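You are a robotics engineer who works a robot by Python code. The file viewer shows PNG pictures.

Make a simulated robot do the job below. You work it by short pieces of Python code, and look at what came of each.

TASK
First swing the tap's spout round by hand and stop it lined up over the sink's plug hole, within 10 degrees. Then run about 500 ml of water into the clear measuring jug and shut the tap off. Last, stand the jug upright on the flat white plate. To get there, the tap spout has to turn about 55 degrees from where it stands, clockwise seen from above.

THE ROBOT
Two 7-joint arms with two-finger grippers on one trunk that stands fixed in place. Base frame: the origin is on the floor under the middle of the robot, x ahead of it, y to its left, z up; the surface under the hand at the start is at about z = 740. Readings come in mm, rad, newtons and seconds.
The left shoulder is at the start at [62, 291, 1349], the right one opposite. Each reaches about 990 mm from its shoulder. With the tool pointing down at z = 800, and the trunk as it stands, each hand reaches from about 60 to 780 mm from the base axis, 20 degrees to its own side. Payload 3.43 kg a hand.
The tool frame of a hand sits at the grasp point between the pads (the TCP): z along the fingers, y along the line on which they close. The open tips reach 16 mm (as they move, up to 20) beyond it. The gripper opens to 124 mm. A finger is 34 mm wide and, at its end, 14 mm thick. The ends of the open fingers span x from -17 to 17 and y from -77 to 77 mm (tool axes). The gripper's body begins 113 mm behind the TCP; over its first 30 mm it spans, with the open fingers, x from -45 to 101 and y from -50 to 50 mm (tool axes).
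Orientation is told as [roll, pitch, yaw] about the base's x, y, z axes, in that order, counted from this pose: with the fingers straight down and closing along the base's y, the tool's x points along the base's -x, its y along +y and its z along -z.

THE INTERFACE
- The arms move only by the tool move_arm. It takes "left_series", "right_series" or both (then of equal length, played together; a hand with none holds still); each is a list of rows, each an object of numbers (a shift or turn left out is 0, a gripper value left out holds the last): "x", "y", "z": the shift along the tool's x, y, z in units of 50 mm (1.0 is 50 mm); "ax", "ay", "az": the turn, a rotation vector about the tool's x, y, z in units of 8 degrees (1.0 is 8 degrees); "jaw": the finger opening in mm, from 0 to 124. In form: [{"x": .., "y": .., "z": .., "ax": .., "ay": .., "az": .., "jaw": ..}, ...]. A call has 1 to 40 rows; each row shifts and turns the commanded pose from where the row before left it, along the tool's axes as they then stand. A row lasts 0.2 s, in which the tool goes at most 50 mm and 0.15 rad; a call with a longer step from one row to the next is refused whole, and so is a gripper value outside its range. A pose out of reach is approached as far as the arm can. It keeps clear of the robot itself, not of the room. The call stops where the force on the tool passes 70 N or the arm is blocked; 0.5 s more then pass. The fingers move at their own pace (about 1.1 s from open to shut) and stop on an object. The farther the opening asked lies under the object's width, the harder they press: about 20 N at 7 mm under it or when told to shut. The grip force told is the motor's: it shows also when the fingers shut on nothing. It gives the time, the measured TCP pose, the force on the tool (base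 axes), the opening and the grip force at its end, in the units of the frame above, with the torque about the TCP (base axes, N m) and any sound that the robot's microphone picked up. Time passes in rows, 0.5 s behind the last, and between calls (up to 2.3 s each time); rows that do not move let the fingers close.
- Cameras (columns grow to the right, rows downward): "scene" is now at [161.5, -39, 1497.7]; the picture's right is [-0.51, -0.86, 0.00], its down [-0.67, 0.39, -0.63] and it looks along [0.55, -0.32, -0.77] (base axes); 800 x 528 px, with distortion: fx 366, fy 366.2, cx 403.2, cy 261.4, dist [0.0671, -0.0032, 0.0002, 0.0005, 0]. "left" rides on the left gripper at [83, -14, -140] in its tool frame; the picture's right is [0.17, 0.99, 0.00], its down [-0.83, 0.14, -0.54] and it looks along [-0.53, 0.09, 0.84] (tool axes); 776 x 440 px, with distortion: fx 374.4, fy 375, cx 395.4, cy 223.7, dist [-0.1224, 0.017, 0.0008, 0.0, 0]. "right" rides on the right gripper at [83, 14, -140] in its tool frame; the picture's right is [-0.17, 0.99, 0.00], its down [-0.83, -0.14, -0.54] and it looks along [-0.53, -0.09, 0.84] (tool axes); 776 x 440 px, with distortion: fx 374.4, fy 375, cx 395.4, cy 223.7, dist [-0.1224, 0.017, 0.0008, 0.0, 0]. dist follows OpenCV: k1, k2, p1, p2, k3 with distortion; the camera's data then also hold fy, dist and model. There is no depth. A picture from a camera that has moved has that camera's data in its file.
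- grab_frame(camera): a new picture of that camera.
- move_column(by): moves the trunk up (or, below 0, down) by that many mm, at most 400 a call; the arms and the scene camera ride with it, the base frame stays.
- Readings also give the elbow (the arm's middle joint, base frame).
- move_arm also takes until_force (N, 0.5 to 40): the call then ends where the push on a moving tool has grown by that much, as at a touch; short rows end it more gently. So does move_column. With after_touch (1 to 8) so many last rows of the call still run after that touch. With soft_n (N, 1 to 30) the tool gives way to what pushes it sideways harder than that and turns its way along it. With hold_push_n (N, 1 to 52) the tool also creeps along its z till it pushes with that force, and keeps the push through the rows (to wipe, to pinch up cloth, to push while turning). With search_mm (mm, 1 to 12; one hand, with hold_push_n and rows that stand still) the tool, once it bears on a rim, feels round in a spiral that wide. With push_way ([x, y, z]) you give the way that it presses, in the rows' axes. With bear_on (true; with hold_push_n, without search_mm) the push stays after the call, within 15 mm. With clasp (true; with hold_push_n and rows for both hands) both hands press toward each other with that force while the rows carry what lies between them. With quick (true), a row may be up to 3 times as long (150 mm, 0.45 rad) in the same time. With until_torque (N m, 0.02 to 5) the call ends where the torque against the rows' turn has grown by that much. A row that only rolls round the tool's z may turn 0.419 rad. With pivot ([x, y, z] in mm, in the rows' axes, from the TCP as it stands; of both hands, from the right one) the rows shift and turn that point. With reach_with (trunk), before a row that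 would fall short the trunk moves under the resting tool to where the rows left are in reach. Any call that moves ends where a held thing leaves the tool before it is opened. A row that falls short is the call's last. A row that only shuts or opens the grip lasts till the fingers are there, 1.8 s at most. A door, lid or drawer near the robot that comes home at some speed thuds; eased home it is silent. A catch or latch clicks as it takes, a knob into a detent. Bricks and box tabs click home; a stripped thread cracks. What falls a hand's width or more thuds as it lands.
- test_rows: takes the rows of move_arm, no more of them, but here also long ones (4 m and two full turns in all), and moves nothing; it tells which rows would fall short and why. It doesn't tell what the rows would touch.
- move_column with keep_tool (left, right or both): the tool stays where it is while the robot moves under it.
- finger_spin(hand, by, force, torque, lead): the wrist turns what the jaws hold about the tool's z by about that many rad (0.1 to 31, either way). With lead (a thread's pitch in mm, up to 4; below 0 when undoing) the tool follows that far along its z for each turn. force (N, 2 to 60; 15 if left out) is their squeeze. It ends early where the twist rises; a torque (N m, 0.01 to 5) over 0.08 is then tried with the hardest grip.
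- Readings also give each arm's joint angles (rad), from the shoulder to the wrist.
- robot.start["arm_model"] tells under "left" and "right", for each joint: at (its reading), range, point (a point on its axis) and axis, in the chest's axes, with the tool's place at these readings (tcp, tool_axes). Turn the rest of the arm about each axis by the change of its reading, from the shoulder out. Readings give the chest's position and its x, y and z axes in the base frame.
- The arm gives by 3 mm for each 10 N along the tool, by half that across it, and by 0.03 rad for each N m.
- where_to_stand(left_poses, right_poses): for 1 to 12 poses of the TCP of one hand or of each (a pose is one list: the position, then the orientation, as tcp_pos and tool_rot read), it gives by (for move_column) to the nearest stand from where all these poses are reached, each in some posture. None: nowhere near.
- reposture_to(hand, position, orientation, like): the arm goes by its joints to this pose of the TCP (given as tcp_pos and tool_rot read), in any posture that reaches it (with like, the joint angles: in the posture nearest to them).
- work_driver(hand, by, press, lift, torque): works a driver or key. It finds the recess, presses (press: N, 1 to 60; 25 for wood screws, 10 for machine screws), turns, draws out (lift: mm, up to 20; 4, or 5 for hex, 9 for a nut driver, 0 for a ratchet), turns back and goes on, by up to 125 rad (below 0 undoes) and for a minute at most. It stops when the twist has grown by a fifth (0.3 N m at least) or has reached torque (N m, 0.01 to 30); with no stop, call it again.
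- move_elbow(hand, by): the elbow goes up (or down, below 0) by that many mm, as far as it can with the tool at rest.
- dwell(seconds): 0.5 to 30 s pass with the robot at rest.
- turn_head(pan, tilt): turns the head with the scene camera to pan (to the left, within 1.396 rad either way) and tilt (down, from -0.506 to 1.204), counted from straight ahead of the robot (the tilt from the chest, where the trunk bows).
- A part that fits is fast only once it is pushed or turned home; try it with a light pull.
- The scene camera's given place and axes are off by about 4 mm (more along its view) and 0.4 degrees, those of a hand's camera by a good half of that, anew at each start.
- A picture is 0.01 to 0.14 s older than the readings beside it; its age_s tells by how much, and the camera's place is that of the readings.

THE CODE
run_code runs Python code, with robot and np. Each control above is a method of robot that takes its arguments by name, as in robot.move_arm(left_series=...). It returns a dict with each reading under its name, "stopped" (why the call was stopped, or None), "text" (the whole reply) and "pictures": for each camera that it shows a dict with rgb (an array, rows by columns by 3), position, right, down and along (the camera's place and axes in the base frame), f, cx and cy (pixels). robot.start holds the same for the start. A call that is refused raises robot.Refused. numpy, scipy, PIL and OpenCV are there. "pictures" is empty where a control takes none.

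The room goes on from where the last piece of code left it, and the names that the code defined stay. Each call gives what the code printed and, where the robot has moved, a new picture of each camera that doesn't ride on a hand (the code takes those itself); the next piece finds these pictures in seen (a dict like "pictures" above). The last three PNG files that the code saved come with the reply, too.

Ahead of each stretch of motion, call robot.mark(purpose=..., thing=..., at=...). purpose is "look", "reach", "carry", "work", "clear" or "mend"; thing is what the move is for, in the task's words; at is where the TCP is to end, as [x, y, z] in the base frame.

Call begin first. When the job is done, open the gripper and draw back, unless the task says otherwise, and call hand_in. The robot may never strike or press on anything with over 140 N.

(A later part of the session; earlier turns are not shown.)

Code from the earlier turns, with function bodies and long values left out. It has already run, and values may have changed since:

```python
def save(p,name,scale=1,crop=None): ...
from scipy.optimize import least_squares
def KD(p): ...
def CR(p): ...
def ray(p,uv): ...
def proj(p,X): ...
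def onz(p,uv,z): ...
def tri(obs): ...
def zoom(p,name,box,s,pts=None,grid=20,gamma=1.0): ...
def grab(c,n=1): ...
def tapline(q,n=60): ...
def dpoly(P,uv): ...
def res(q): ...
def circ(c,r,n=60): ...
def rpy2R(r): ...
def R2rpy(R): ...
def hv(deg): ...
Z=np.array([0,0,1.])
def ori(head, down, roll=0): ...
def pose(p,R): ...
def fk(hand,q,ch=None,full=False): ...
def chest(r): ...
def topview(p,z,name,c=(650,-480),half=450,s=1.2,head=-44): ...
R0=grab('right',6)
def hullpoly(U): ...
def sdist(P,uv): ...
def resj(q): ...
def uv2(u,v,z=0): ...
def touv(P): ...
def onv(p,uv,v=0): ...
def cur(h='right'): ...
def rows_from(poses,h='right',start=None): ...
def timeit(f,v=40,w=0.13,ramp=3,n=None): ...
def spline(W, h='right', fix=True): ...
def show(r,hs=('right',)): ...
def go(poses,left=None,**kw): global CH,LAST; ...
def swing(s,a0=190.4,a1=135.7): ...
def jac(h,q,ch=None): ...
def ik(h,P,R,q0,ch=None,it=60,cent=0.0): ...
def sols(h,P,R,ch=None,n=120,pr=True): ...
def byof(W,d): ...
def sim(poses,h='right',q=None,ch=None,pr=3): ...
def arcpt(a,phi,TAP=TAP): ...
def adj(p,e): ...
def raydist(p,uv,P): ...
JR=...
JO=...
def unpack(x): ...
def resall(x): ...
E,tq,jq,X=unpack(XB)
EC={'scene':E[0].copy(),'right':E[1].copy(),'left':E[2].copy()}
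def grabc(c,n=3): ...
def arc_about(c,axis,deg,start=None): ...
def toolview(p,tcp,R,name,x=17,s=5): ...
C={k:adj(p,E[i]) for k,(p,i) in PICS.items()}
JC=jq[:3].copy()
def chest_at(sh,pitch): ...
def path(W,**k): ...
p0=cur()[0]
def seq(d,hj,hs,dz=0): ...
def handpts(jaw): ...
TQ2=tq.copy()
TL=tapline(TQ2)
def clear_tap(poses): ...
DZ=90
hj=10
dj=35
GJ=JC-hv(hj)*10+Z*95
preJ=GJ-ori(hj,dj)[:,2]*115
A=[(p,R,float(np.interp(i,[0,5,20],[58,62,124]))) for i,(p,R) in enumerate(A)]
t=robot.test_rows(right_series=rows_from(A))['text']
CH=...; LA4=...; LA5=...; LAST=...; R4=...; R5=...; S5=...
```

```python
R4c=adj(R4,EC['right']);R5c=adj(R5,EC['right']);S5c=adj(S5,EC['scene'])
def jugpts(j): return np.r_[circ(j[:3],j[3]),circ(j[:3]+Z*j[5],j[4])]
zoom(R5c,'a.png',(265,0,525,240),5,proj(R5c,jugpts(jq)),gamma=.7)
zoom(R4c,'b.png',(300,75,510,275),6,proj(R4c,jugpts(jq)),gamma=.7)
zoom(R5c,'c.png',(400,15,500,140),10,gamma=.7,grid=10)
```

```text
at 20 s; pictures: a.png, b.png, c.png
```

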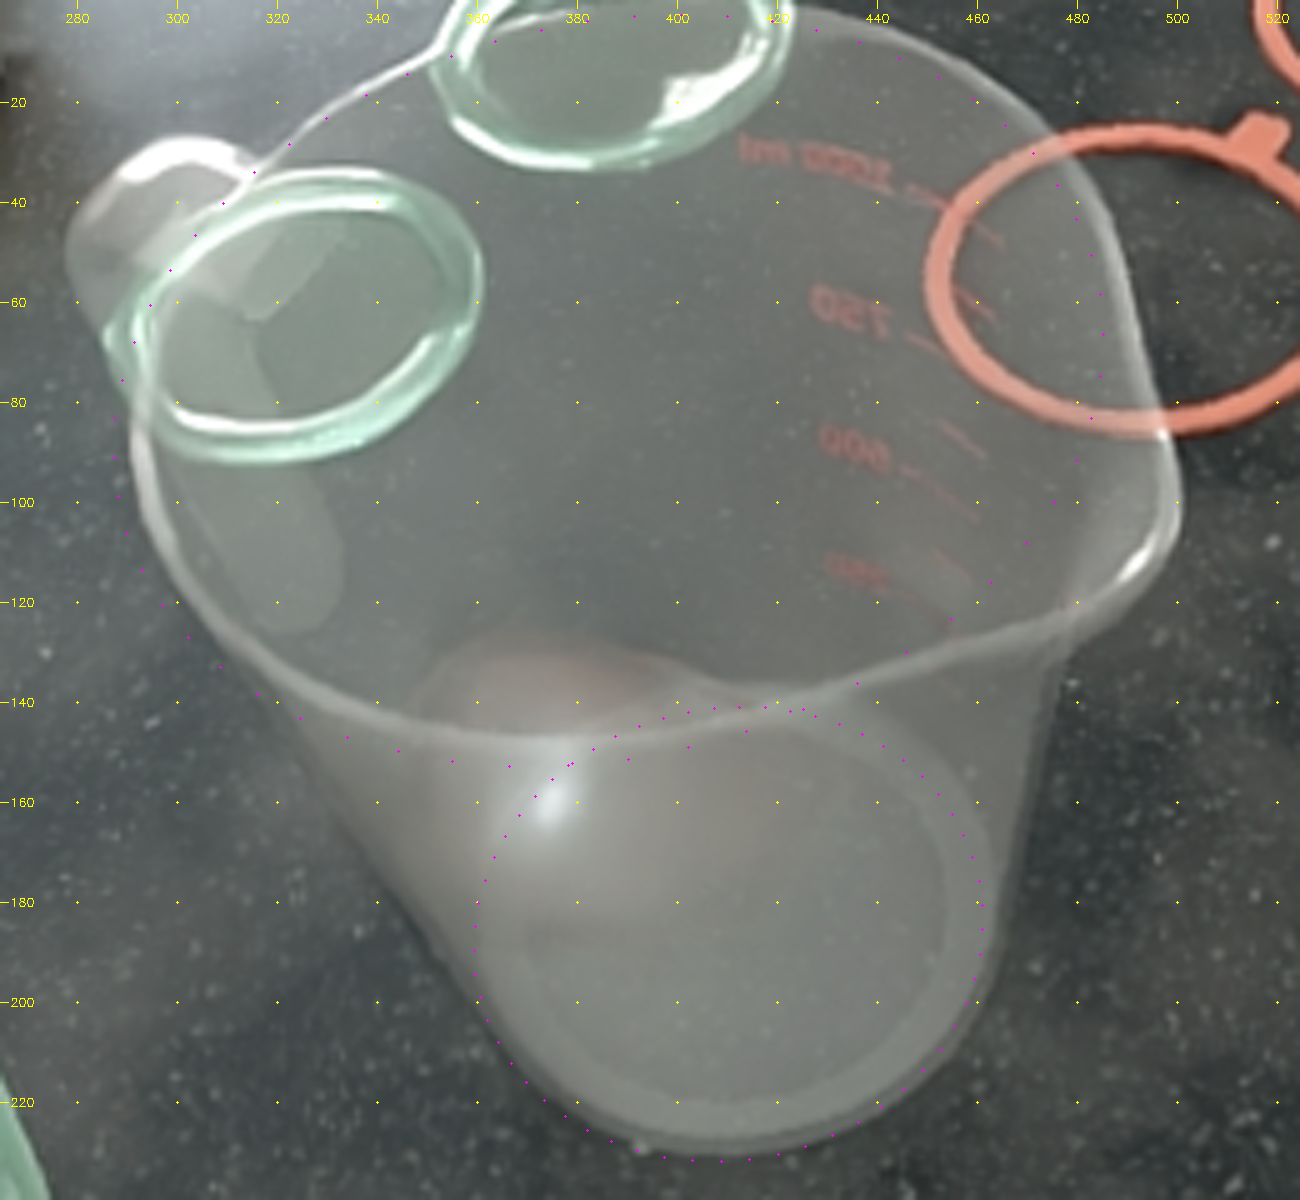

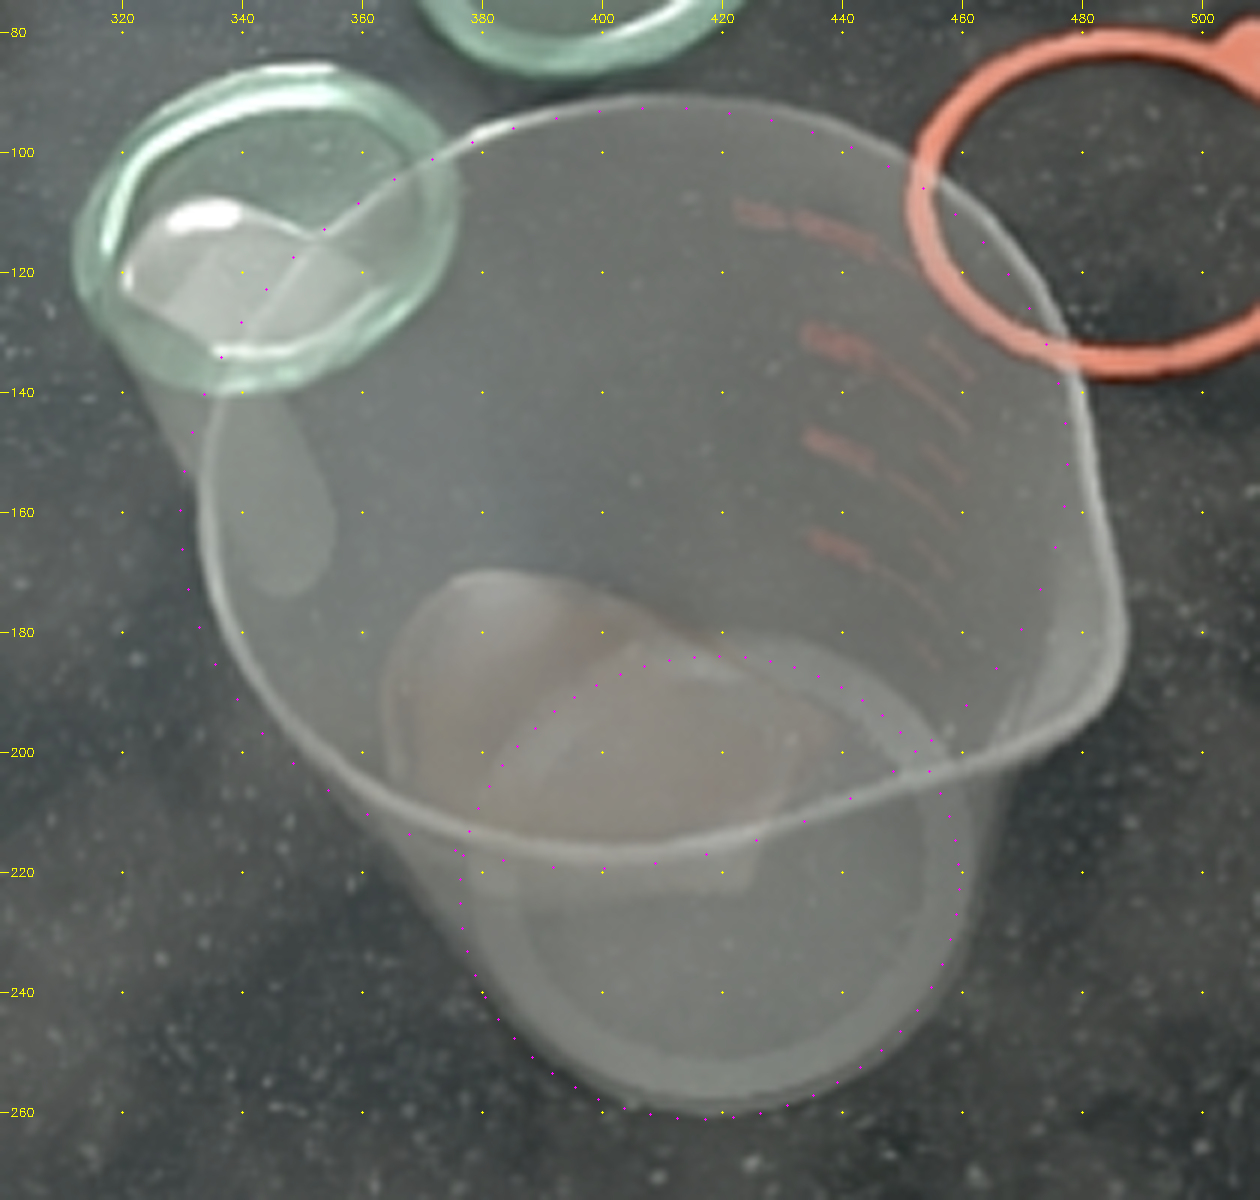

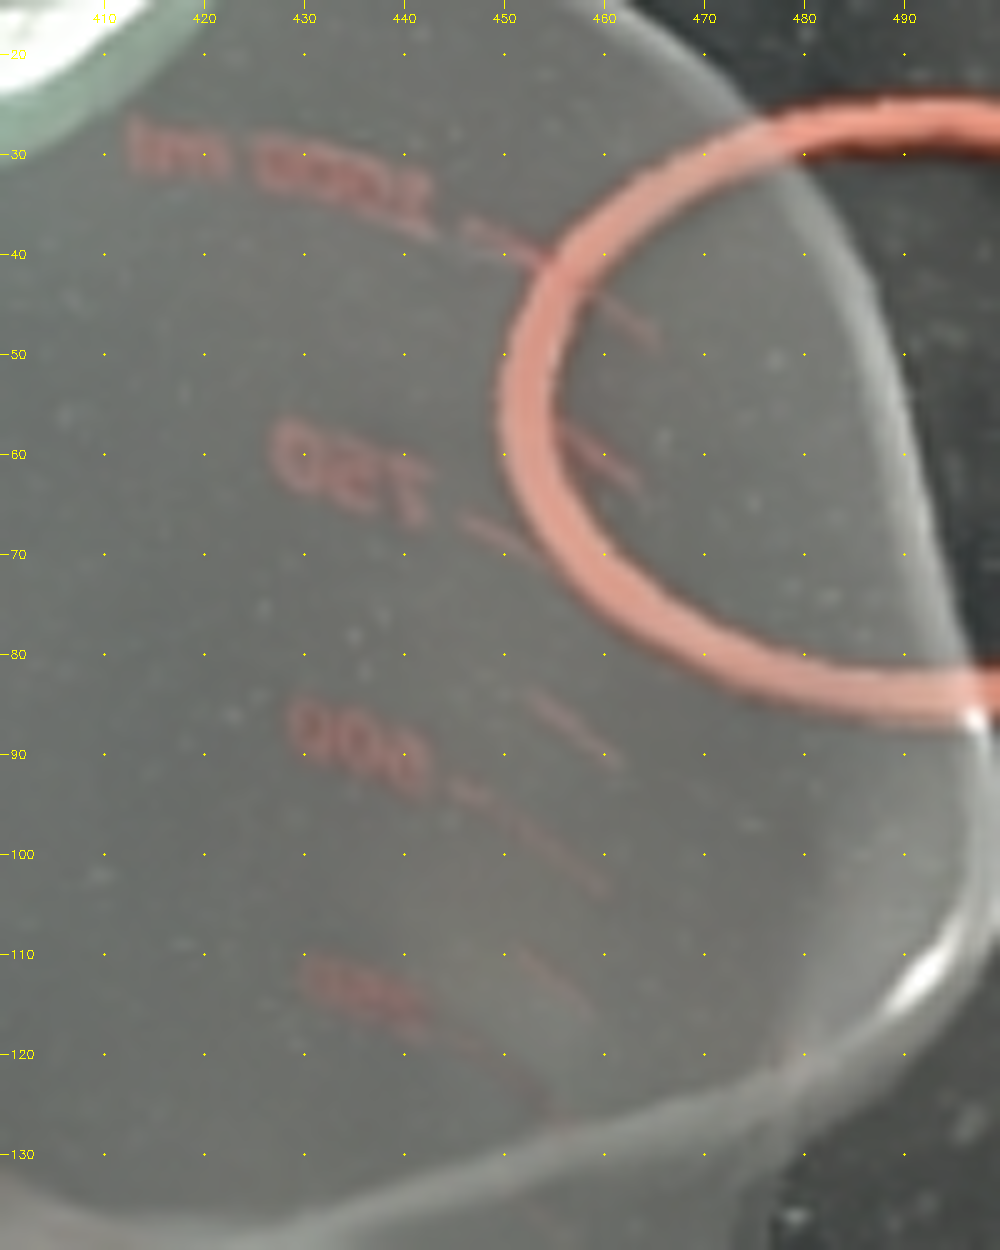

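```python
for p,LA in ((R0,robot.start),(R4,LA4),(R5,LA5)):
    t=np.array(LA['right_tcp_pos']);R=rpy2R(LA['right_tool_rot']);t2,R2_=fk('right',LA['right_joint angles'],chest(LA))
    print(R.T@(p['position']-t),R2_.T@(p['position']-t2),t-t2,(R.T@CR(p)).T.ravel())
JR2={'R5':[(330,20),(345,12),(440,3.5),(460,13.5),(472,23),(291,90),(294,106),(302,120),(320,137),(340,144.5),(360,148),(380,148.5),(400,146.5)],
 'R4':[(360,107),(380,95.5),(400,91),(420,90.3),(440,94),(462,106),(472,119),(332.5,160),(336,180),(347,197),(360,208.5),(380,216),(400,218),(420,216)]}
JO2={'R5':[(330,155),(345,180),(363,209),(380,224),(400,230),(420,229.5),(440,222.5),(455,209),(463,192),(470,160)],
 'R4':[(365,218),(380,240),(392,253),(405,259),(420,260),(440,255.5),(455,242),(461,226)]}
C['R4']=R4c;C['R5']=R5c
JRa={**JR,**JR2};JOa={**JO,**JO2};ks=['S1','R0','R1','L0','R4','R5']
def resj2(x):
    j=x[:6];off=x[6:].reshape(-1,3);r=list(off.ravel()/1.2*.6)
    for k,o in zip(ks,off):
        B=circ(j[:3]+o+Z*2,j[3],90);Tp=circ(j[:3]+o+Z*j[5],j[4],90)
        if k in JRa: U=proj(C[k],Tp); r+=[sdist(U,uv) for uv in JRa[k]]
        U=hullpoly(proj(C[k],np.r_[B,Tp])); r+=[sdist(U,uv) for uv in JOa[k]]
    return r+[(j[2]-907.5)*.3]
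s=least_squares(resj2,np.r_[jq,np.zeros(18)],loss='soft_l1');JQ=s.x[:6];print(JQ,s.x[6:].reshape(-1,3),np.sqrt((s.fun**2).mean()))
J5=JQ[:3]+s.x[-3:]
def oncone(p,uv,c,far=True,wall=0):
    o,d=ray(p,uv);ts=np.arange(50,1300,.1);X=o+ts[:,None]*d
    f=np.hypot(X[:,0]-c[0],X[:,1]-c[1])-(JQ[3]-wall+(JQ[4]-JQ[3])*(X[:,2]-c[2]-2)/(JQ[5]-2))
    i=np.where(f<0)[0]; X=X[i[-1] if far else i[0]]-c; return X[2],np.degrees(np.arctan2(X[1],X[0]))
for nm,uv in ((1000,(447,37.3)),(875,(460,61)),(750,(447,66.7)),(625,(457,87)),(500,(446,93.5)),(500,(459,102.7)),(375,(455,113)),(250,(449,121))): print(nm,oncone(R5c,uv,J5))
pl={'R5':[(71,390),(77,345),(100,300),(140,263),(180,250.5),(205,252.5),(265,302),(276.5,355),(272,400),(260,432)],'L1':[(13,100),(25,62),(58,51),(100,66),(138,105),(149,145),(138,184),(107,194),(60,175),(25,135)],'S1':[(260.3,256),(363.5,249),(320,214.7),(303,291.3)],'L0':[(269,228),(376,234),(315,186.7),(330,276)]}
s=least_squares(lambda x:[sdist(proj(C[k],circ(x[:3],x[3],120)),uv) for k in pl for uv in pl[k]],[690,-127,922,105]);PLQ=s.x;print('plate',PLQ,np.round(s.fun,1))
print([np.round(np.hypot(*(onz(R5c,uv,z)-PLQ[:3])[:2])) for z in (912,916,920) for uv in ((88,380),(110,313),(150,273),(190,261))])
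toolview(R5c,*cur(),'a.png')
```

```text
[  85.5   17.3 -139.6] [  84.864   15.516 -139.358] [ 0.896 -1.838 -0.07 ] [-0.166  0.986  0.    -0.83  -0.139 -0.54  -0.533 -0.09   0.842]
[  80.895   12.335 -138.17 ] [  80.05   12.42 -138.86] [-1.243 -0.369 -0.418] [-0.166  0.986 -0.    -0.831 -0.14  -0.538 -0.531 -0.09   0.843]
[  82.749   12.805 -138.656] [  82.832   13.385 -138.735] [ 0.071 -0.779  0.067] [-0.166  0.986  0.002 -0.83  -0.138 -0.541 -0.533 -0.091  0.841]
[ 882.139 -328.252  906.927   48.889   59.778  148.756] [[-0.228  0.935 -0.626]
 [-0.207  1.107 -1.39 ]
 [ 0.173  0.087 -0.141]
 [-0.284  0.4   -0.391]
 [-0.125 -1.57   1.555]
 [ 0.707 -1.25   0.916]] 0.6621395646267186
1000 (np.float64(125.49109174985017), np.float64(-36.37571071006866))
875 (np.float64(112.57234697597391), np.float64(-49.42518270749537))
750 (np.float64(99.83319665659099), np.float64(-37.08803790018313))
625 (np.float64(86.77847970493644), np.float64(-48.46586137113179))
500 (np.float64(72.14233310690918), np.float64(-36.9173270521503))
500 (np.float64(72.88105193684999), np.float64(-52.49448324495256))
375 (np.float64(57.54281697209467), np.float64(-48.63208321436433))
250 (np.float64(42.107449390584065), np.float64(-41.76598499388562))
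plate [ 697.415 -127.449  922.29   106.47 ] [ 0.1  1.5  1.1  1.2  0.2 -0.6  0.4  0.1  0.9  0.8  0.3  1.3 -0.9 -1.8  0.2 -1.   1.  -1.1 -3.2 -2.3 -0.9  0.4 -0.6  0.1 -0.8 -0.4 -1.1 -0. ]
[np.float64(97.0), np.float64(97.0), np.float64(99.0), np.float64(99.0), np.float64(93.0), np.float64(93.0), np.float64(96.0), np.float64(98.0), np.float64(88.0), np.float64(89.0), np.float64(93.0), np.float64(97.0)]
at 20 s; pictures: a.png
```

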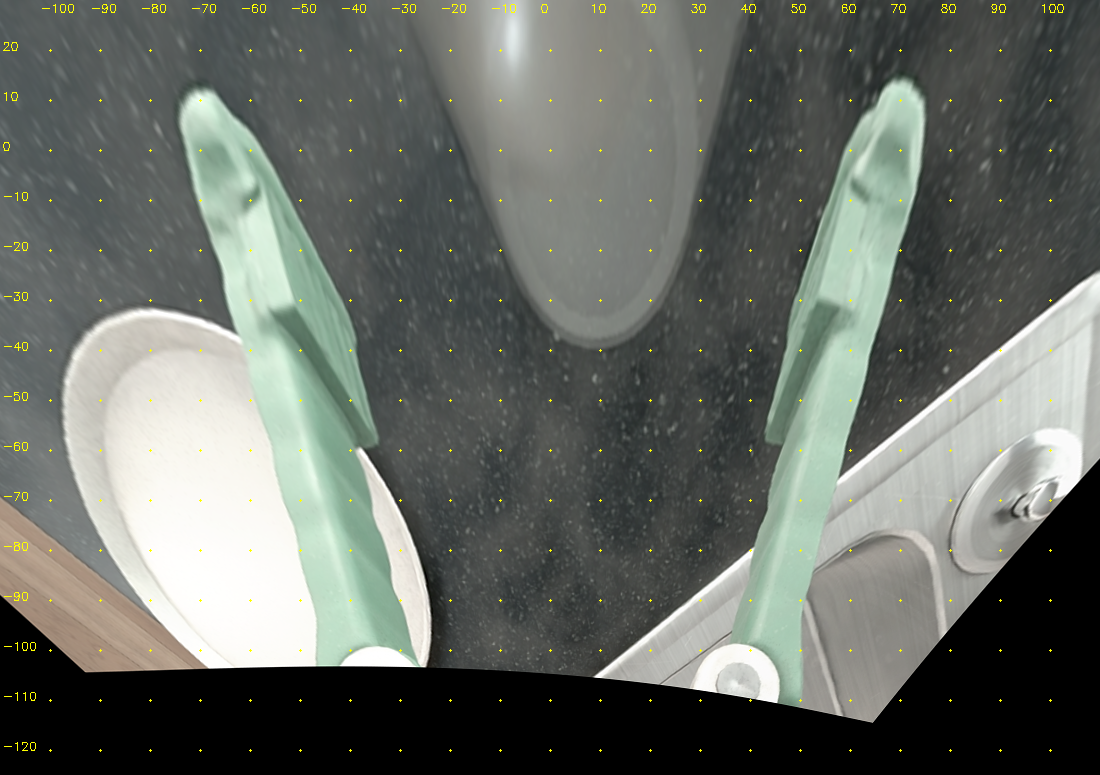

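```python
for uv in ((501,103),(490,60),(497,85),(490,120),(470,127),(450,132),(430,138)):
    d=onz(R5c,uv,J5[2]+JQ[5]-1)-J5;print(uv,round(np.degrees(np.arctan2(d[1],d[0]))),round(np.hypot(*d[:2]),1))
def fingerpts(open_ang):
    # inner face of the +y finger; open_ang in rad from fully open (<=0 closes)
    P=[(x,51.5+(z+32)*.285,z) for z in np.arange(-32,9,2) for x in np.linspace(-1,1,7)*(15 if z<0 else 15-z*.6)]
    P+=[(x,55+(z+32)*.25,z) for z in np.arange(-100,-33,4) for x in (-15,0,15)]
    P+=[(x,y,z) for y,z in((67,14),(75,12),(76,0)) for x in(-13,0,13)]
    P=np.array(P,float);c,s_=np.cos(open_ang),np.sin(open_ang)
    y=P[:,1]-36;z=P[:,2]+110
    return np.c_[P[:,0],36+y*c+z*s_,-110+z*c-y*s_],P
def jugd(X,sp=-113):
    a=np.degrees(np.arctan2(X[:,1],X[:,0]));r=np.hypot(X[:,0],X[:,1]);h=X[:,2]
    da=(a-sp+180)%360-180
    Rw=48.9+.0742*(h-2)+13*np.clip((h-115)/33,0,1.1)**1.5*np.exp(-(da/17)**2)
    return np.where(h>149,np.hypot(np.maximum(r-Rw,0),h-149),r-Rw),a,h
HP=np.array([hv(67)*r+hv(157)*w+Z*h for r in(83,97) for w in(-9,9) for h in range(40,150,5)]+[hv(67)*r+hv(157)*w+Z*133 for r in range(58,95,5) for w in(-9,9)])
for hd,dn in ((10,35),(3,35),(5,30)):
  for hh in (80,90):
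    for back in (0,8,14):
        R=ori(hd,dn);T=-hv(hd)*back+Z*hh;o=[]
        for sg in(-1,1):
            F0,_=fingerpts(0);X0=T+(F0*[1,sg,1])@R.T;c0=jugd(X0)[0].min()
            for an in np.arange(0,-.2,-.002):
                F,P=fingerpts(an);d,a,h=jugd(T+(F*[1,sg,1])@R.T)
                if d.min()<0: break
            i=d.argmin();o.append((round(c0,1),P[i,[0,2]].round().tolist(),round(abs((a[i]-hd+180)%360-180)-90),round(h[i]),round(124+2*an*112)))
            if sg<0: hc=np.linalg.norm(X0[:,None]-HP[None],axis=2).min()
        print(hd,dn,hh,back,[tuple(map(str,k)) for k in o],round(hc))
```

```text
(501, 103) -115 71.6
(490, 60) -89 60.2
(497, 85) -106 65.7
(490, 120) -125 71.9
(470, 127) -134 66.6
(450, 132) -142 62.0
(430, 138) -152 59.5
10 35 80 0 [('-2.5', '[15.0, -32.0]', '19', '111', '124'), ('-2.5', '[15.0, -32.0]', '19', '111', '124')] 20
10 35 80 8 [('0.4', '[15.0, -26.0]', '21', '107', '123'), ('0.4', '[15.0, -26.0]', '21', '107', '123')] 28
10 35 80 14 [('2.6', '[15.0, -18.0]', '20', '102', '117'), ('2.6', '[15.0, -18.0]', '20', '102', '117')] 34
10 35 90 0 [('-3.3', '[15.0, -32.0]', '19', '121', '124'), ('-3.7', '[15.0, -32.0]', '19', '121', '124')] 20
10 35 90 8 [('-0.4', '[15.0, -26.0]', '21', '117', '124'), ('-1.0', '[15.0, -32.0]', '26', '121', '124')] 28
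10 35 90 14 [('1.9', '[15.0, -18.0]', '20', '112', '119'), ('1.8', '[15.0, -18.0]', '20', '112', '119')] 34
3 35 80 0 [('-2.5', '[15.0, -32.0]', '19', '111', '124'), ('-2.5', '[15.0, -32.0]', '19', '111', '124')] 12
3 35 80 8 [('0.4', '[15.0, -26.0]', '21', '107', '123'), ('0.4', '[15.0, -26.0]', '21', '107', '123')] 19
3 35 80 14 [('2.6', '[15.0, -18.0]', '20', '102', '117'), ('2.6', '[15.0, -18.0]', '20', '102', '117')] 25
3 35 90 0 [('-3.3', '[15.0, -32.0]', '19', '121', '124'), ('-4.0', '[15.0, -32.0]', '19', '121', '124')] 12
3 35 90 8 [('-0.4', '[15.0, -26.0]', '21', '117', '124'), ('-1.1', '[15.0, -32.0]', '26', '121', '124')] 19
3 35 90 14 [('1.9', '[15.0, -18.0]', '20', '112', '119'), ('1.8', '[15.0, -18.0]', '20', '112', '119')] 25
5 30 80 0 [('-1.5', '[15.0, -32.0]', '21', '109', '124'), ('-1.5', '[15.0, -32.0]', '21', '109', '124')] 14
5 30 80 8 [('1.3', '[15.0, -22.0]', '20', '104', '120'), ('1.3', '[15.0, -22.0]', '20', '104', '120')] 22
5 30 80 14 [('3.4', '[15.0, -14.0]', '19', '100', '116'), ('3.4', '[15.0, -14.0]', '19', '100', '116')] 28
5 30 90 0 [('-2.3', '[15.0, -32.0]', '21', '119', '124'), ('-2.7', '[15.0, -32.0]', '21', '119', '124')] 14
5 30 90 8 [('0.6', '[15.0, -22.0]', '20', '114', '122'), ('0.5', '[15.0, -22.0]', '20', '114', '122')] 22
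5 30 90 14 [('2.7', '[15.0, -14.0]', '19', '110', '117'), ('2.7', '[15.0, -14.0]', '19', '110', '117')] 28
at 20 s; pictures: none, as the robot has not moved
```

```python
HN=-44.6
for uv in ((700,166),(680,279),(655,287),(627,318),(740,315),(565,310)): print(uv,touv(onz(R5c,uv,911)))
for uv in ((467,139),(550,146.5),(650,156),(700,225),(722,280),(700,296),(550,267),(450,252),(433,236),(445,195)): print(uv,touv(onz(S5c,uv,911)))
def sinkd(X):
    U=touv(np.atleast_2d(X));qx=np.abs(U[:,0])-(232-45);qy=np.abs(U[:,1]+236)-(184-45)
    din=45-(np.hypot(np.maximum(qx,0),np.maximum(qy,0))+np.minimum(np.maximum(qx,qy),0))
    dz=U[:,2]-912
    d=np.where(din>0,np.where(dz>0,np.hypot(din,dz),din),dz)
    return np.minimum(d,U[:,2]-737)
def armclear(q,ch=None,jaw=124):
    P,R,pts,axs=fk('right',q,ch,True)
    fa=np.linspace(pts[3],pts[4],12)
    H=P+handpts(jaw)@R.T
    dt=lambda X:np.linalg.norm(np.atleast_2d(X)[:,None]-TL[None],axis=2).min()-12
    return [round(v) for v in (sinkd(H).min(),sinkd(pts[5])[0],sinkd(pts[4])[0],sinkd(fa).min())],[round(v) for v in (dt(H),dt(pts[5]),dt(pts[4]),dt(fa))]
for dn in (35,40):
  for hs in (-20,-5,10):
    GJ=J5-hv(10)*17+Z*85;SK=np.array([548,-619,737])-hv(hs)*17+Z*85
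    B=path([list(cur()[0])+[10,35,0],list(GJ)+[10,dn,0]])
    Cc=path([list(GJ)+[10,dn,0],list(GJ+[-30,-20,45])+[10,dn,0],[620,-490,1020,(10+hs)/2,dn,0],[555,-575,880,hs,dn,0],list(SK)+[hs,dn,0]])
    q=sim(B,pr=0);print(dn,hs,np.round(q,2),robot.test_rows(right_series=rows_from(B+Cc))['text'])
    q=sim(Cc,q=q,pr=0);print('    ',np.round(q,2),np.round(fk('right',q,None,True)[2][3]),armclear(q))
P,R,pts,axs=fk('right',LAST['right_joint angles'],None,True)
def sph(p,c,r):
    d=c-p['position'];d/=np.linalg.norm(d);a=np.cross(d,Z);a/=np.linalg.norm(a);b=np.cross(d,a)
    return [c+r*(a*np.cos(t)+b*np.sin(t)) for t in np.linspace(0,6.28,80)]
zoom(S5c,'a.png',(320,0,660,150),4,proj(S5c,sph(S5c,pts[5],60)+sph(S5c,pts[4],60)+list(P+handpts(124)@R.T)),gamma=.7)
```

```text
(700, 166) [-265.885   41.94   911.   ]
(680, 279) [-220.056  -62.806  911.   ]
(655, 287) [-230.903  -83.357  911.   ]
(627, 318) [-231.634 -119.637  911.   ]
(740, 315) [-166.834  -50.837  911.   ]
(565, 310) [-269.715 -150.186  911.   ]
(467, 139) [-214.39   -68.689  911.   ]
(550, 146.5) [-27.667 -57.538 911.   ]
(650, 156) [176.88  -50.762 911.   ]
(700, 225) [ 228.427 -254.273  911.   ]
(722, 280) [ 231.527 -379.998  911.   ]
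(700, 296) [ 192.869 -421.506  911.   ]
(550, 267) [ -24.997 -417.43   911.   ]
(450, 252) [-193.75 -424.88  911.  ]
(433, 236) [-230.434 -394.097  911.   ]
(445, 195) [-229.187 -276.686  911.   ]
35 -20 [-0.73  2.53  0.72  1.42 -0.19 -0.27 -0.91] every row is in reach
     [-0.75  1.82  0.16  1.95  0.52 -0.77 -1.35] [ 189. -663. 1252.] ([5, 57, 94, 94], [142, 258, 278, 277])
35 -5 [-0.73  2.53  0.72  1.42 -0.19 -0.27 -0.91] every row is in reach
     [-0.23  1.33  0.07  1.87  0.1  -0.34 -1.79] [  46. -665. 1166.] ([24, 76, 91, 91], [142, 258, 298, 298])
35 10 [-0.73  2.53  0.72  1.42 -0.19 -0.27 -0.91] every row is in reach
     [-0.2   1.22  0.23  1.73 -0.18  0.02 -1.99] [  25. -655. 1140.] ([24, 75, 97, 97], [141, 258, 294, 294])
40 -20 [-0.71  2.56  0.74  1.38 -0.29 -0.17 -0.87] every row is in reach
     [-0.64  1.74  0.22  1.97  0.22 -0.72 -1.27] [ 163. -669. 1253.] ([26, 77, 121, 121], [127, 238, 252, 252])
40 -5 [-0.71  2.56  0.74  1.38 -0.29 -0.17 -0.87] every row is in reach
     [-0.28  1.43  0.12  1.88  0.   -0.36 -1.66] [  69. -672. 1195.] ([44, 95, 120, 120], [127, 238, 272, 272])
40 10 [-0.71  2.56  0.74  1.38 -0.29 -0.17 -0.87] every row is in reach
     [-0.21  1.3   0.25  1.74 -0.24 -0.03 -1.92] [  42. -664. 1161.] ([44, 94, 119, 119], [127, 237, 271, 271])
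at 20 s; pictures: scene, a.png
```

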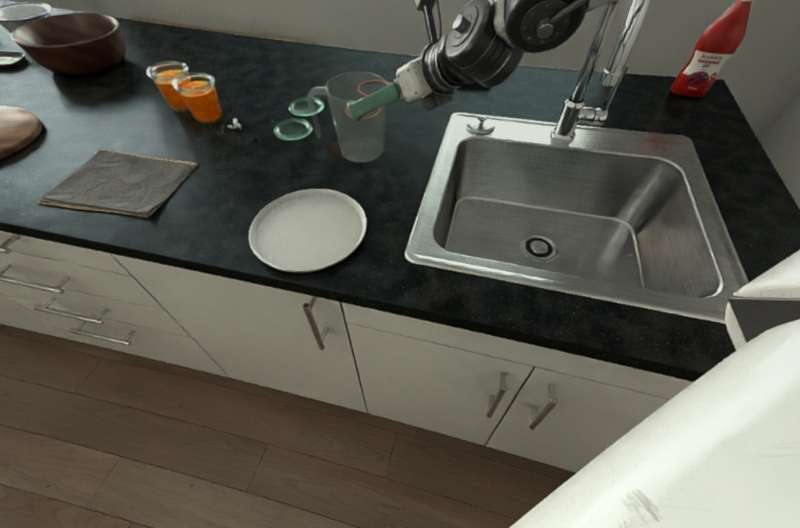

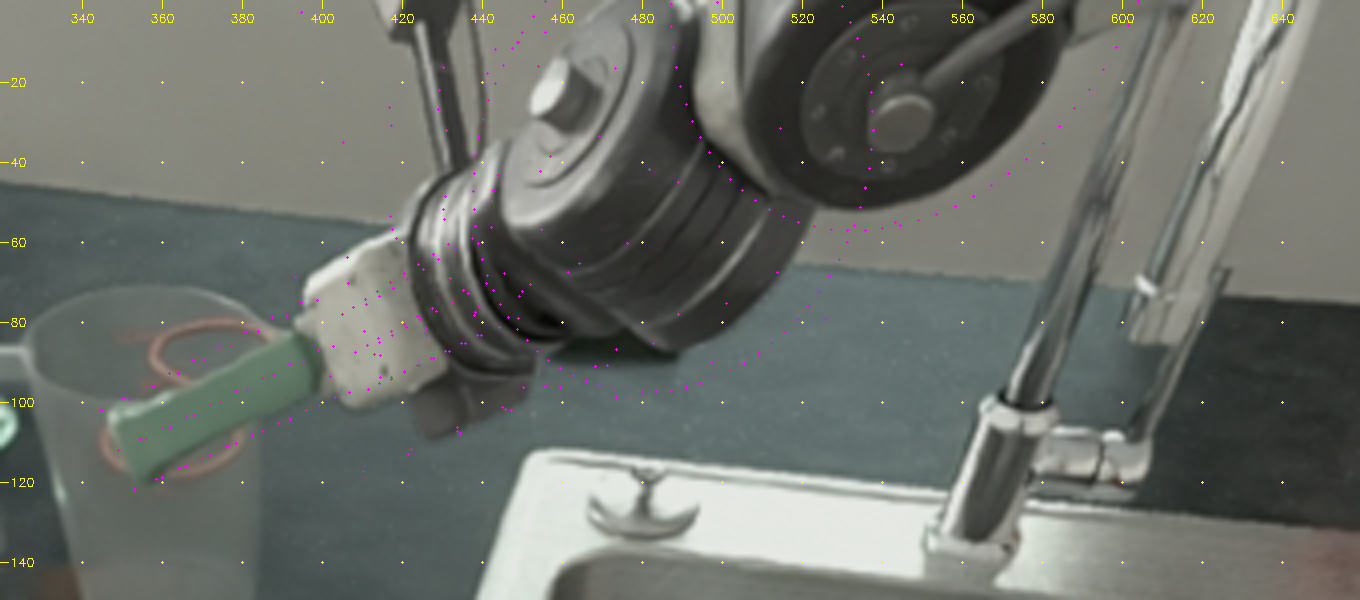

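```python
dj=37;GJ=J5-hv(10)*17+Z*85
B=timeit(spline([list(cur()[0])+[10,35,0],list(GJ-hv(10)*40+Z*14)+[10,dj,0],list(GJ)+[10,dj,0]]),v=22,ramp=2)
F0=fingerpts(0)[0];FF=np.r_[F0,F0*[1,-1,1]]
print([round(jugd(p-J5+FF@R.T)[0].min(),1) for p,R in B])
t=robot.test_rows(right_series=rows_from(B))['text'];print(len(B),t)
if t=='every row is in reach':
    robot.mark(purpose='reach',thing="clear measuring jug",at=[float(v) for v in GJ])
    go(B);print(GJ)
    R6=grabc('right');LA6=LAST
    JQ5=np.r_[J5,JQ[3:]]
    zoom(R6,'a.png',(180,0,640,440),3,proj(R6,jugpts(JQ5)),gamma=.8)
```

```text
[np.float64(42.0), np.float64(36.6), np.float64(33.2), np.float64(28.2), np.float64(19.7), np.float64(10.4), np.float64(5.6), np.float64(3.1)]
8 every row is in reach
t 22.5 stopped None
right [868.1, -331.3, 991.1] [0.001, 0.923, -2.966] F [-0.2, -0.7, 0.1] T [0.02, 0.0, 0.01] w 123.9 0.2 q [-0.778, 2.496, 0.852, 1.4, -0.291, -0.246, -0.969] elbow [402.0, -504.6, 1316.6]
right joints allow a turn about the tool's z of [4.363, -2.094]
[ 866.104 -332.455  992.842]
at 22 s; pictures: scene, a.png
```

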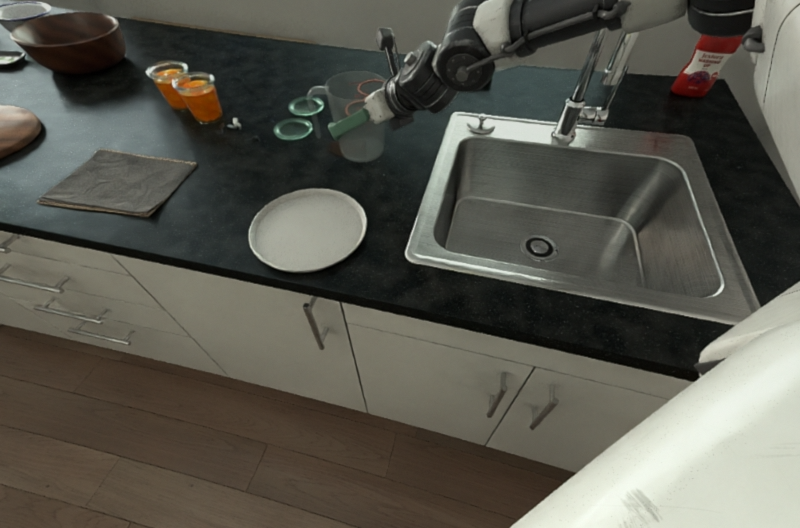

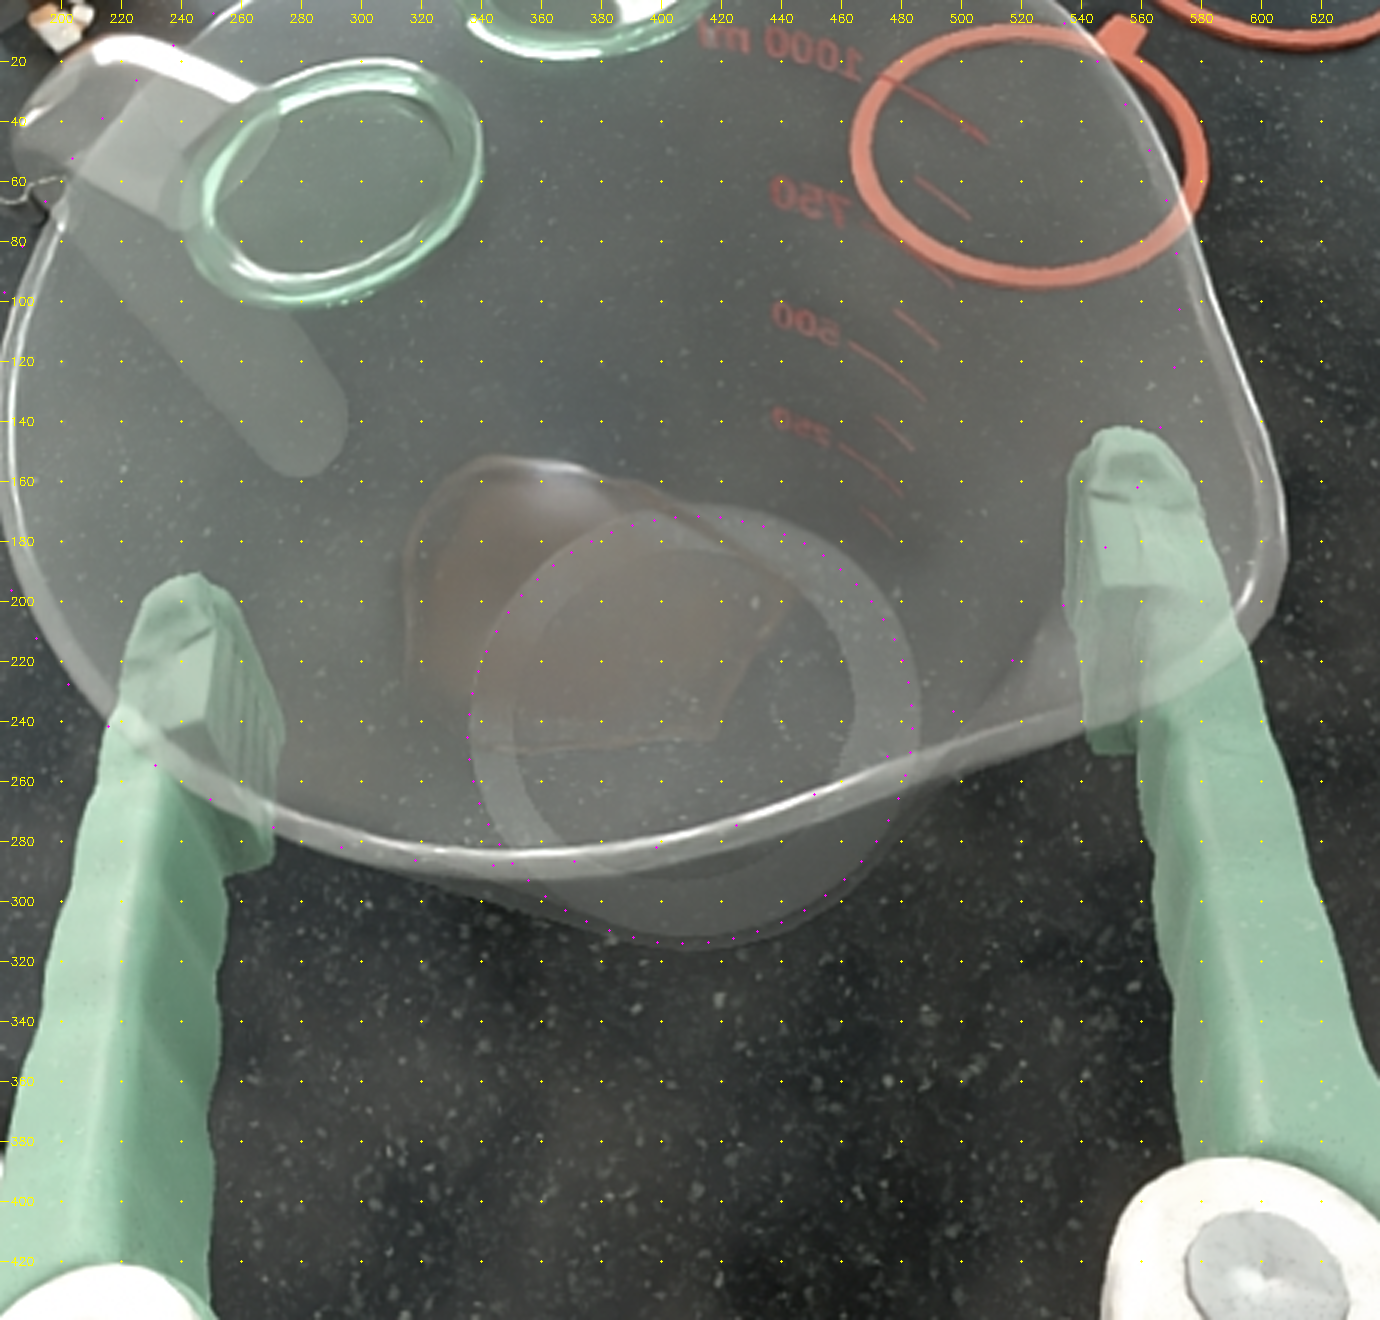

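```python
for nm,uv in ((1000,(490,35)),(875,(494,65)),(625,(485,108.5)),(500,(465,115)),(500,(485,130)),(375,(478,144)),(250,(470,155)),(125,(472,173))): print(nm,oncone(R6,uv,J5))
go([(*cur(),106)])
R7=grabc('right');LA7=LAST
zoom(R7,'a.png',(180,0,640,440),3,proj(R6,jugpts(JQ5)),gamma=.8)
```

```text
1000 (np.float64(126.37870430016449), np.float64(-44.939776651135645))
875 (np.float64(114.59914847927735), np.float64(-49.53706507979548))
625 (np.float64(88.16970155953584), np.float64(-49.73932718084073))
500 (np.float64(73.81304714750684), np.float64(-38.261443025228296))
500 (np.float64(74.98998270733193), np.float64(-52.81572186965473))
375 (np.float64(60.24676746170519), np.float64(-50.2900542052766))
250 (np.float64(45.24425844225243), np.float64(-46.158112076106256))
125 (np.float64(30.757455059053996), np.float64(-50.81033430269433))
t 23.0 stopped None
right [868.1, -331.1, 991.4] [0.001, 0.923, -2.966] F [0.8, 0.2, -0.5] T [0.02, -0.01, -0.03] w 117.7 19.9 q [-0.778, 2.494, 0.852, 1.4, -0.291, -0.246, -0.97] elbow [402.0, -504.6, 1316.6]
left_mean force [0.11, 0.0, 0.22]
right_mean force [-0.05, 0.21, -0.12]
right joints allow a turn about the tool's z of [4.363, -2.094]
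at 23 s; pictures: scene, a.png
```

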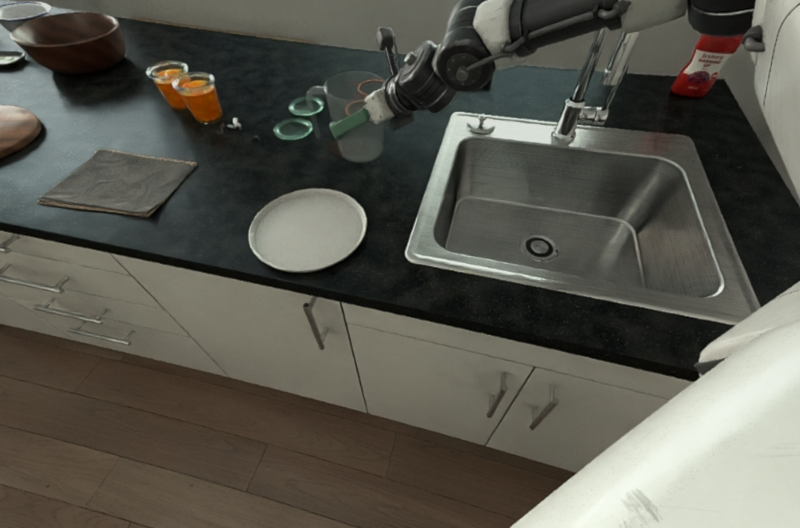

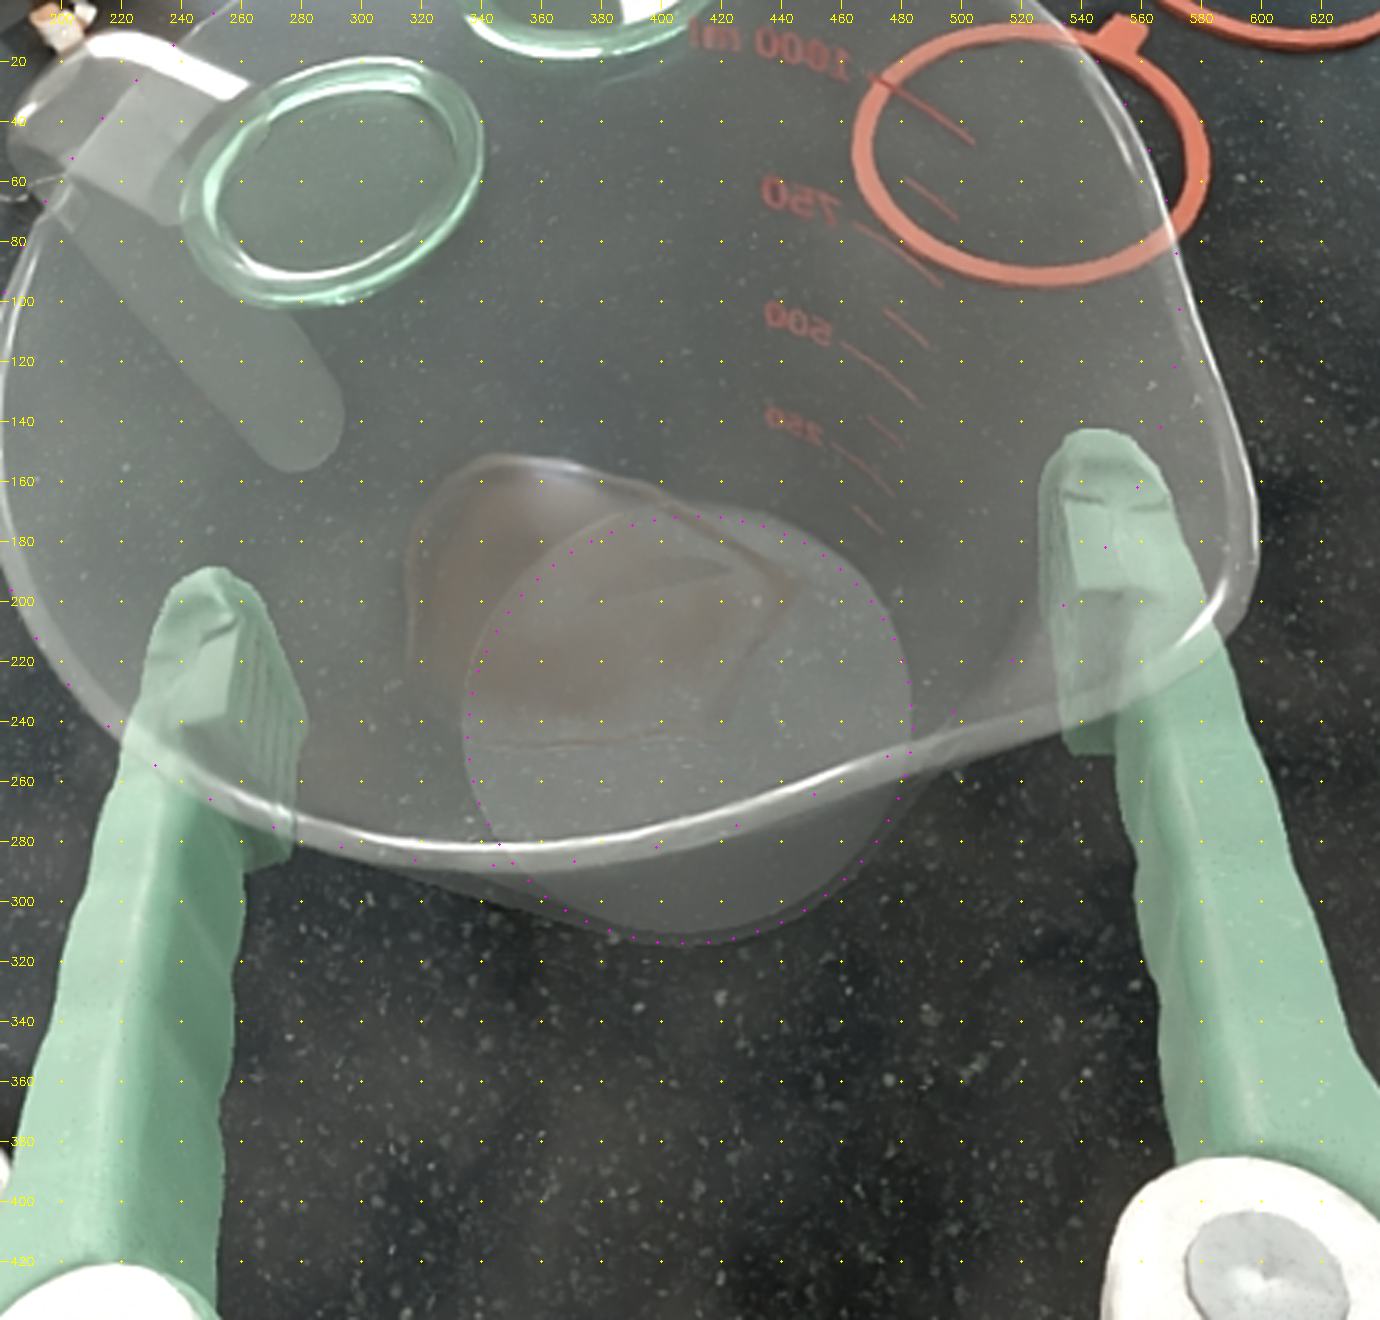

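```python
pg,Rg=cur();JOFF=Rg.T@(J5-pg)
JP=np.r_[circ((0,0,0),49,24),circ((0,0,75),55,24),circ((0,0,149),61,24),HP,[hv(-117)*73+Z*149]]
JT=(J5+JP-pg)@Rg
DR=np.array([541.5,-613,737.5]);SK=DR-(J5-pg)
def check(poses,q=None,jug=True,jaw=124):
    q=np.array(LAST['right_joint angles']) if q is None else q
    for i,e in enumerate(poses):
        q=sim([e],q=q,pr=0);X=e[0]+JT@e[1].T
        print(i,np.round(e[0]),armclear(q,jaw=e[2] if len(e)>2 and e[2] is not None else jaw),('jug',round(sinkd(X).min()),round(np.linalg.norm(X[:,None]-TL[None],axis=2).min()-12)) if jug else '',np.round(q,2))
    return q
W=[list(pg)+[10,dj,0],list(pg+[-22,-8,38])+[10,dj,0],[735,-410,1040,10,dj,0],[618,-490,1012,10,dj,0],[545,-580,895,10,dj,0],list(SK+Z*16)+[10,dj,0]]
Cc=timeit(spline(W),v=32,ramp=3)
check(Cc);print(robot.test_rows(right_series=rows_from(Cc))['text'])
```

```text
0 [ 866. -331.  999.] ([62, 235, 291, 291], [206, 271, 230, 181]) ('jug', 3, 364) [-0.77  2.49  0.86  1.41 -0.31 -0.25 -0.97]
1 [ 860. -333. 1013.] ([77, 249, 306, 306], [202, 267, 228, 183]) ('jug', 18, 357) [-0.74  2.47  0.88  1.45 -0.34 -0.25 -0.97]
2 [ 846. -339. 1030.] ([93, 265, 324, 324], [192, 256, 221, 183]) ('jug', 34, 340) [-0.69  2.42  0.88  1.51 -0.37 -0.26 -0.97]
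3 [ 819. -354. 1035.] ([98, 271, 334, 334], [170, 233, 202, 176]) ('jug', 39, 310) [-0.65  2.35  0.87  1.62 -0.38 -0.29 -0.99]
4 [ 793. -371. 1038.] ([101, 277, 344, 344], [149, 210, 183, 168]) ('jug', 42, 279) [-0.61  2.27  0.84  1.71 -0.39 -0.32 -1.01]
5 [ 767. -389. 1039.] ([103, 284, 344, 344], [131, 189, 168, 162]) ('jug', 44, 248) [-0.57  2.19  0.82  1.79 -0.39 -0.33 -1.04]
6 [ 741. -406. 1040.] ([104, 293, 343, 343], [116, 170, 157, 156]) ('jug', 44, 217) [-0.52  2.1   0.79  1.86 -0.4  -0.34 -1.08]
7 [ 715. -423. 1039.] ([103, 290, 340, 340], [101, 156, 151, 151]) ('jug', 43, 186) [-0.48  2.01  0.76  1.93 -0.41 -0.35 -1.12]
8 [ 689. -439. 1035.] ([99, 284, 333, 333], [89, 147, 152, 152]) ('jug', 40, 157) [-0.43  1.92  0.73  1.99 -0.42 -0.36 -1.18]
9 [ 663. -456. 1029.] ([93, 276, 325, 325], [79, 143, 157, 157]) ('jug', 33, 128) [-0.39  1.82  0.7   2.04 -0.44 -0.36 -1.24]
10 [ 638. -473. 1021.] ([86, 267, 314, 314], [70, 144, 168, 168]) ('jug', 26, 101) [-0.34  1.71  0.67  2.08 -0.46 -0.35 -1.32]
11 [ 616. -492. 1011.] ([87, 256, 301, 301], [55, 148, 181, 181]) ('jug', 36, 78) [-0.3   1.59  0.66  2.1  -0.5  -0.33 -1.41]
12 [ 598. -511.  995.] ([92, 241, 283, 283], [50, 153, 195, 195]) ('jug', 42, 67) [-0.29  1.49  0.65  2.1  -0.52 -0.31 -1.5 ]
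13 [ 582. -528.  974.] ([100, 221, 261, 261], [37, 160, 208, 208]) ('jug', 42, 73) [-0.3   1.41  0.64  2.08 -0.51 -0.28 -1.6 ]
14 [ 569. -544.  950.] ([105, 200, 237, 237], [27, 169, 222, 222]) ('jug', 58, 90) [-0.31  1.35  0.62  2.05 -0.47 -0.25 -1.69]
15 [ 558. -560.  926.] ([93, 179, 213, 213], [37, 181, 235, 235]) ('jug', 78, 114) [-0.32  1.3   0.58  2.01 -0.43 -0.21 -1.77]
16 [ 548. -576.  901.] ([81, 159, 187, 187], [58, 197, 248, 248]) ('jug', 81, 139) [-0.33  1.27  0.54  1.96 -0.38 -0.17 -1.84]
17 [ 538. -592.  876.] ([69, 140, 160, 160], [85, 215, 263, 263]) ('jug', 56, 141) [-0.32  1.24  0.48  1.9  -0.33 -0.12 -1.89]
18 [ 532. -604.  857.] ([66, 118, 140, 140], [105, 229, 274, 274]) ('jug', 36, 136) [-0.31  1.24  0.43  1.85 -0.29 -0.07 -1.93]
19 [ 528. -611.  844.] ([52, 102, 127, 127], [118, 239, 281, 281]) ('jug', 23, 133) [-0.29  1.23  0.38  1.81 -0.26 -0.05 -1.95]
20 [ 527. -615.  837.] ([44, 95, 120, 120], [125, 244, 284, 284]) ('jug', 16, 132) [-0.28  1.23  0.35  1.79 -0.25 -0.03 -1.96]
every row is in reach
at 23 s; pictures: scene
```

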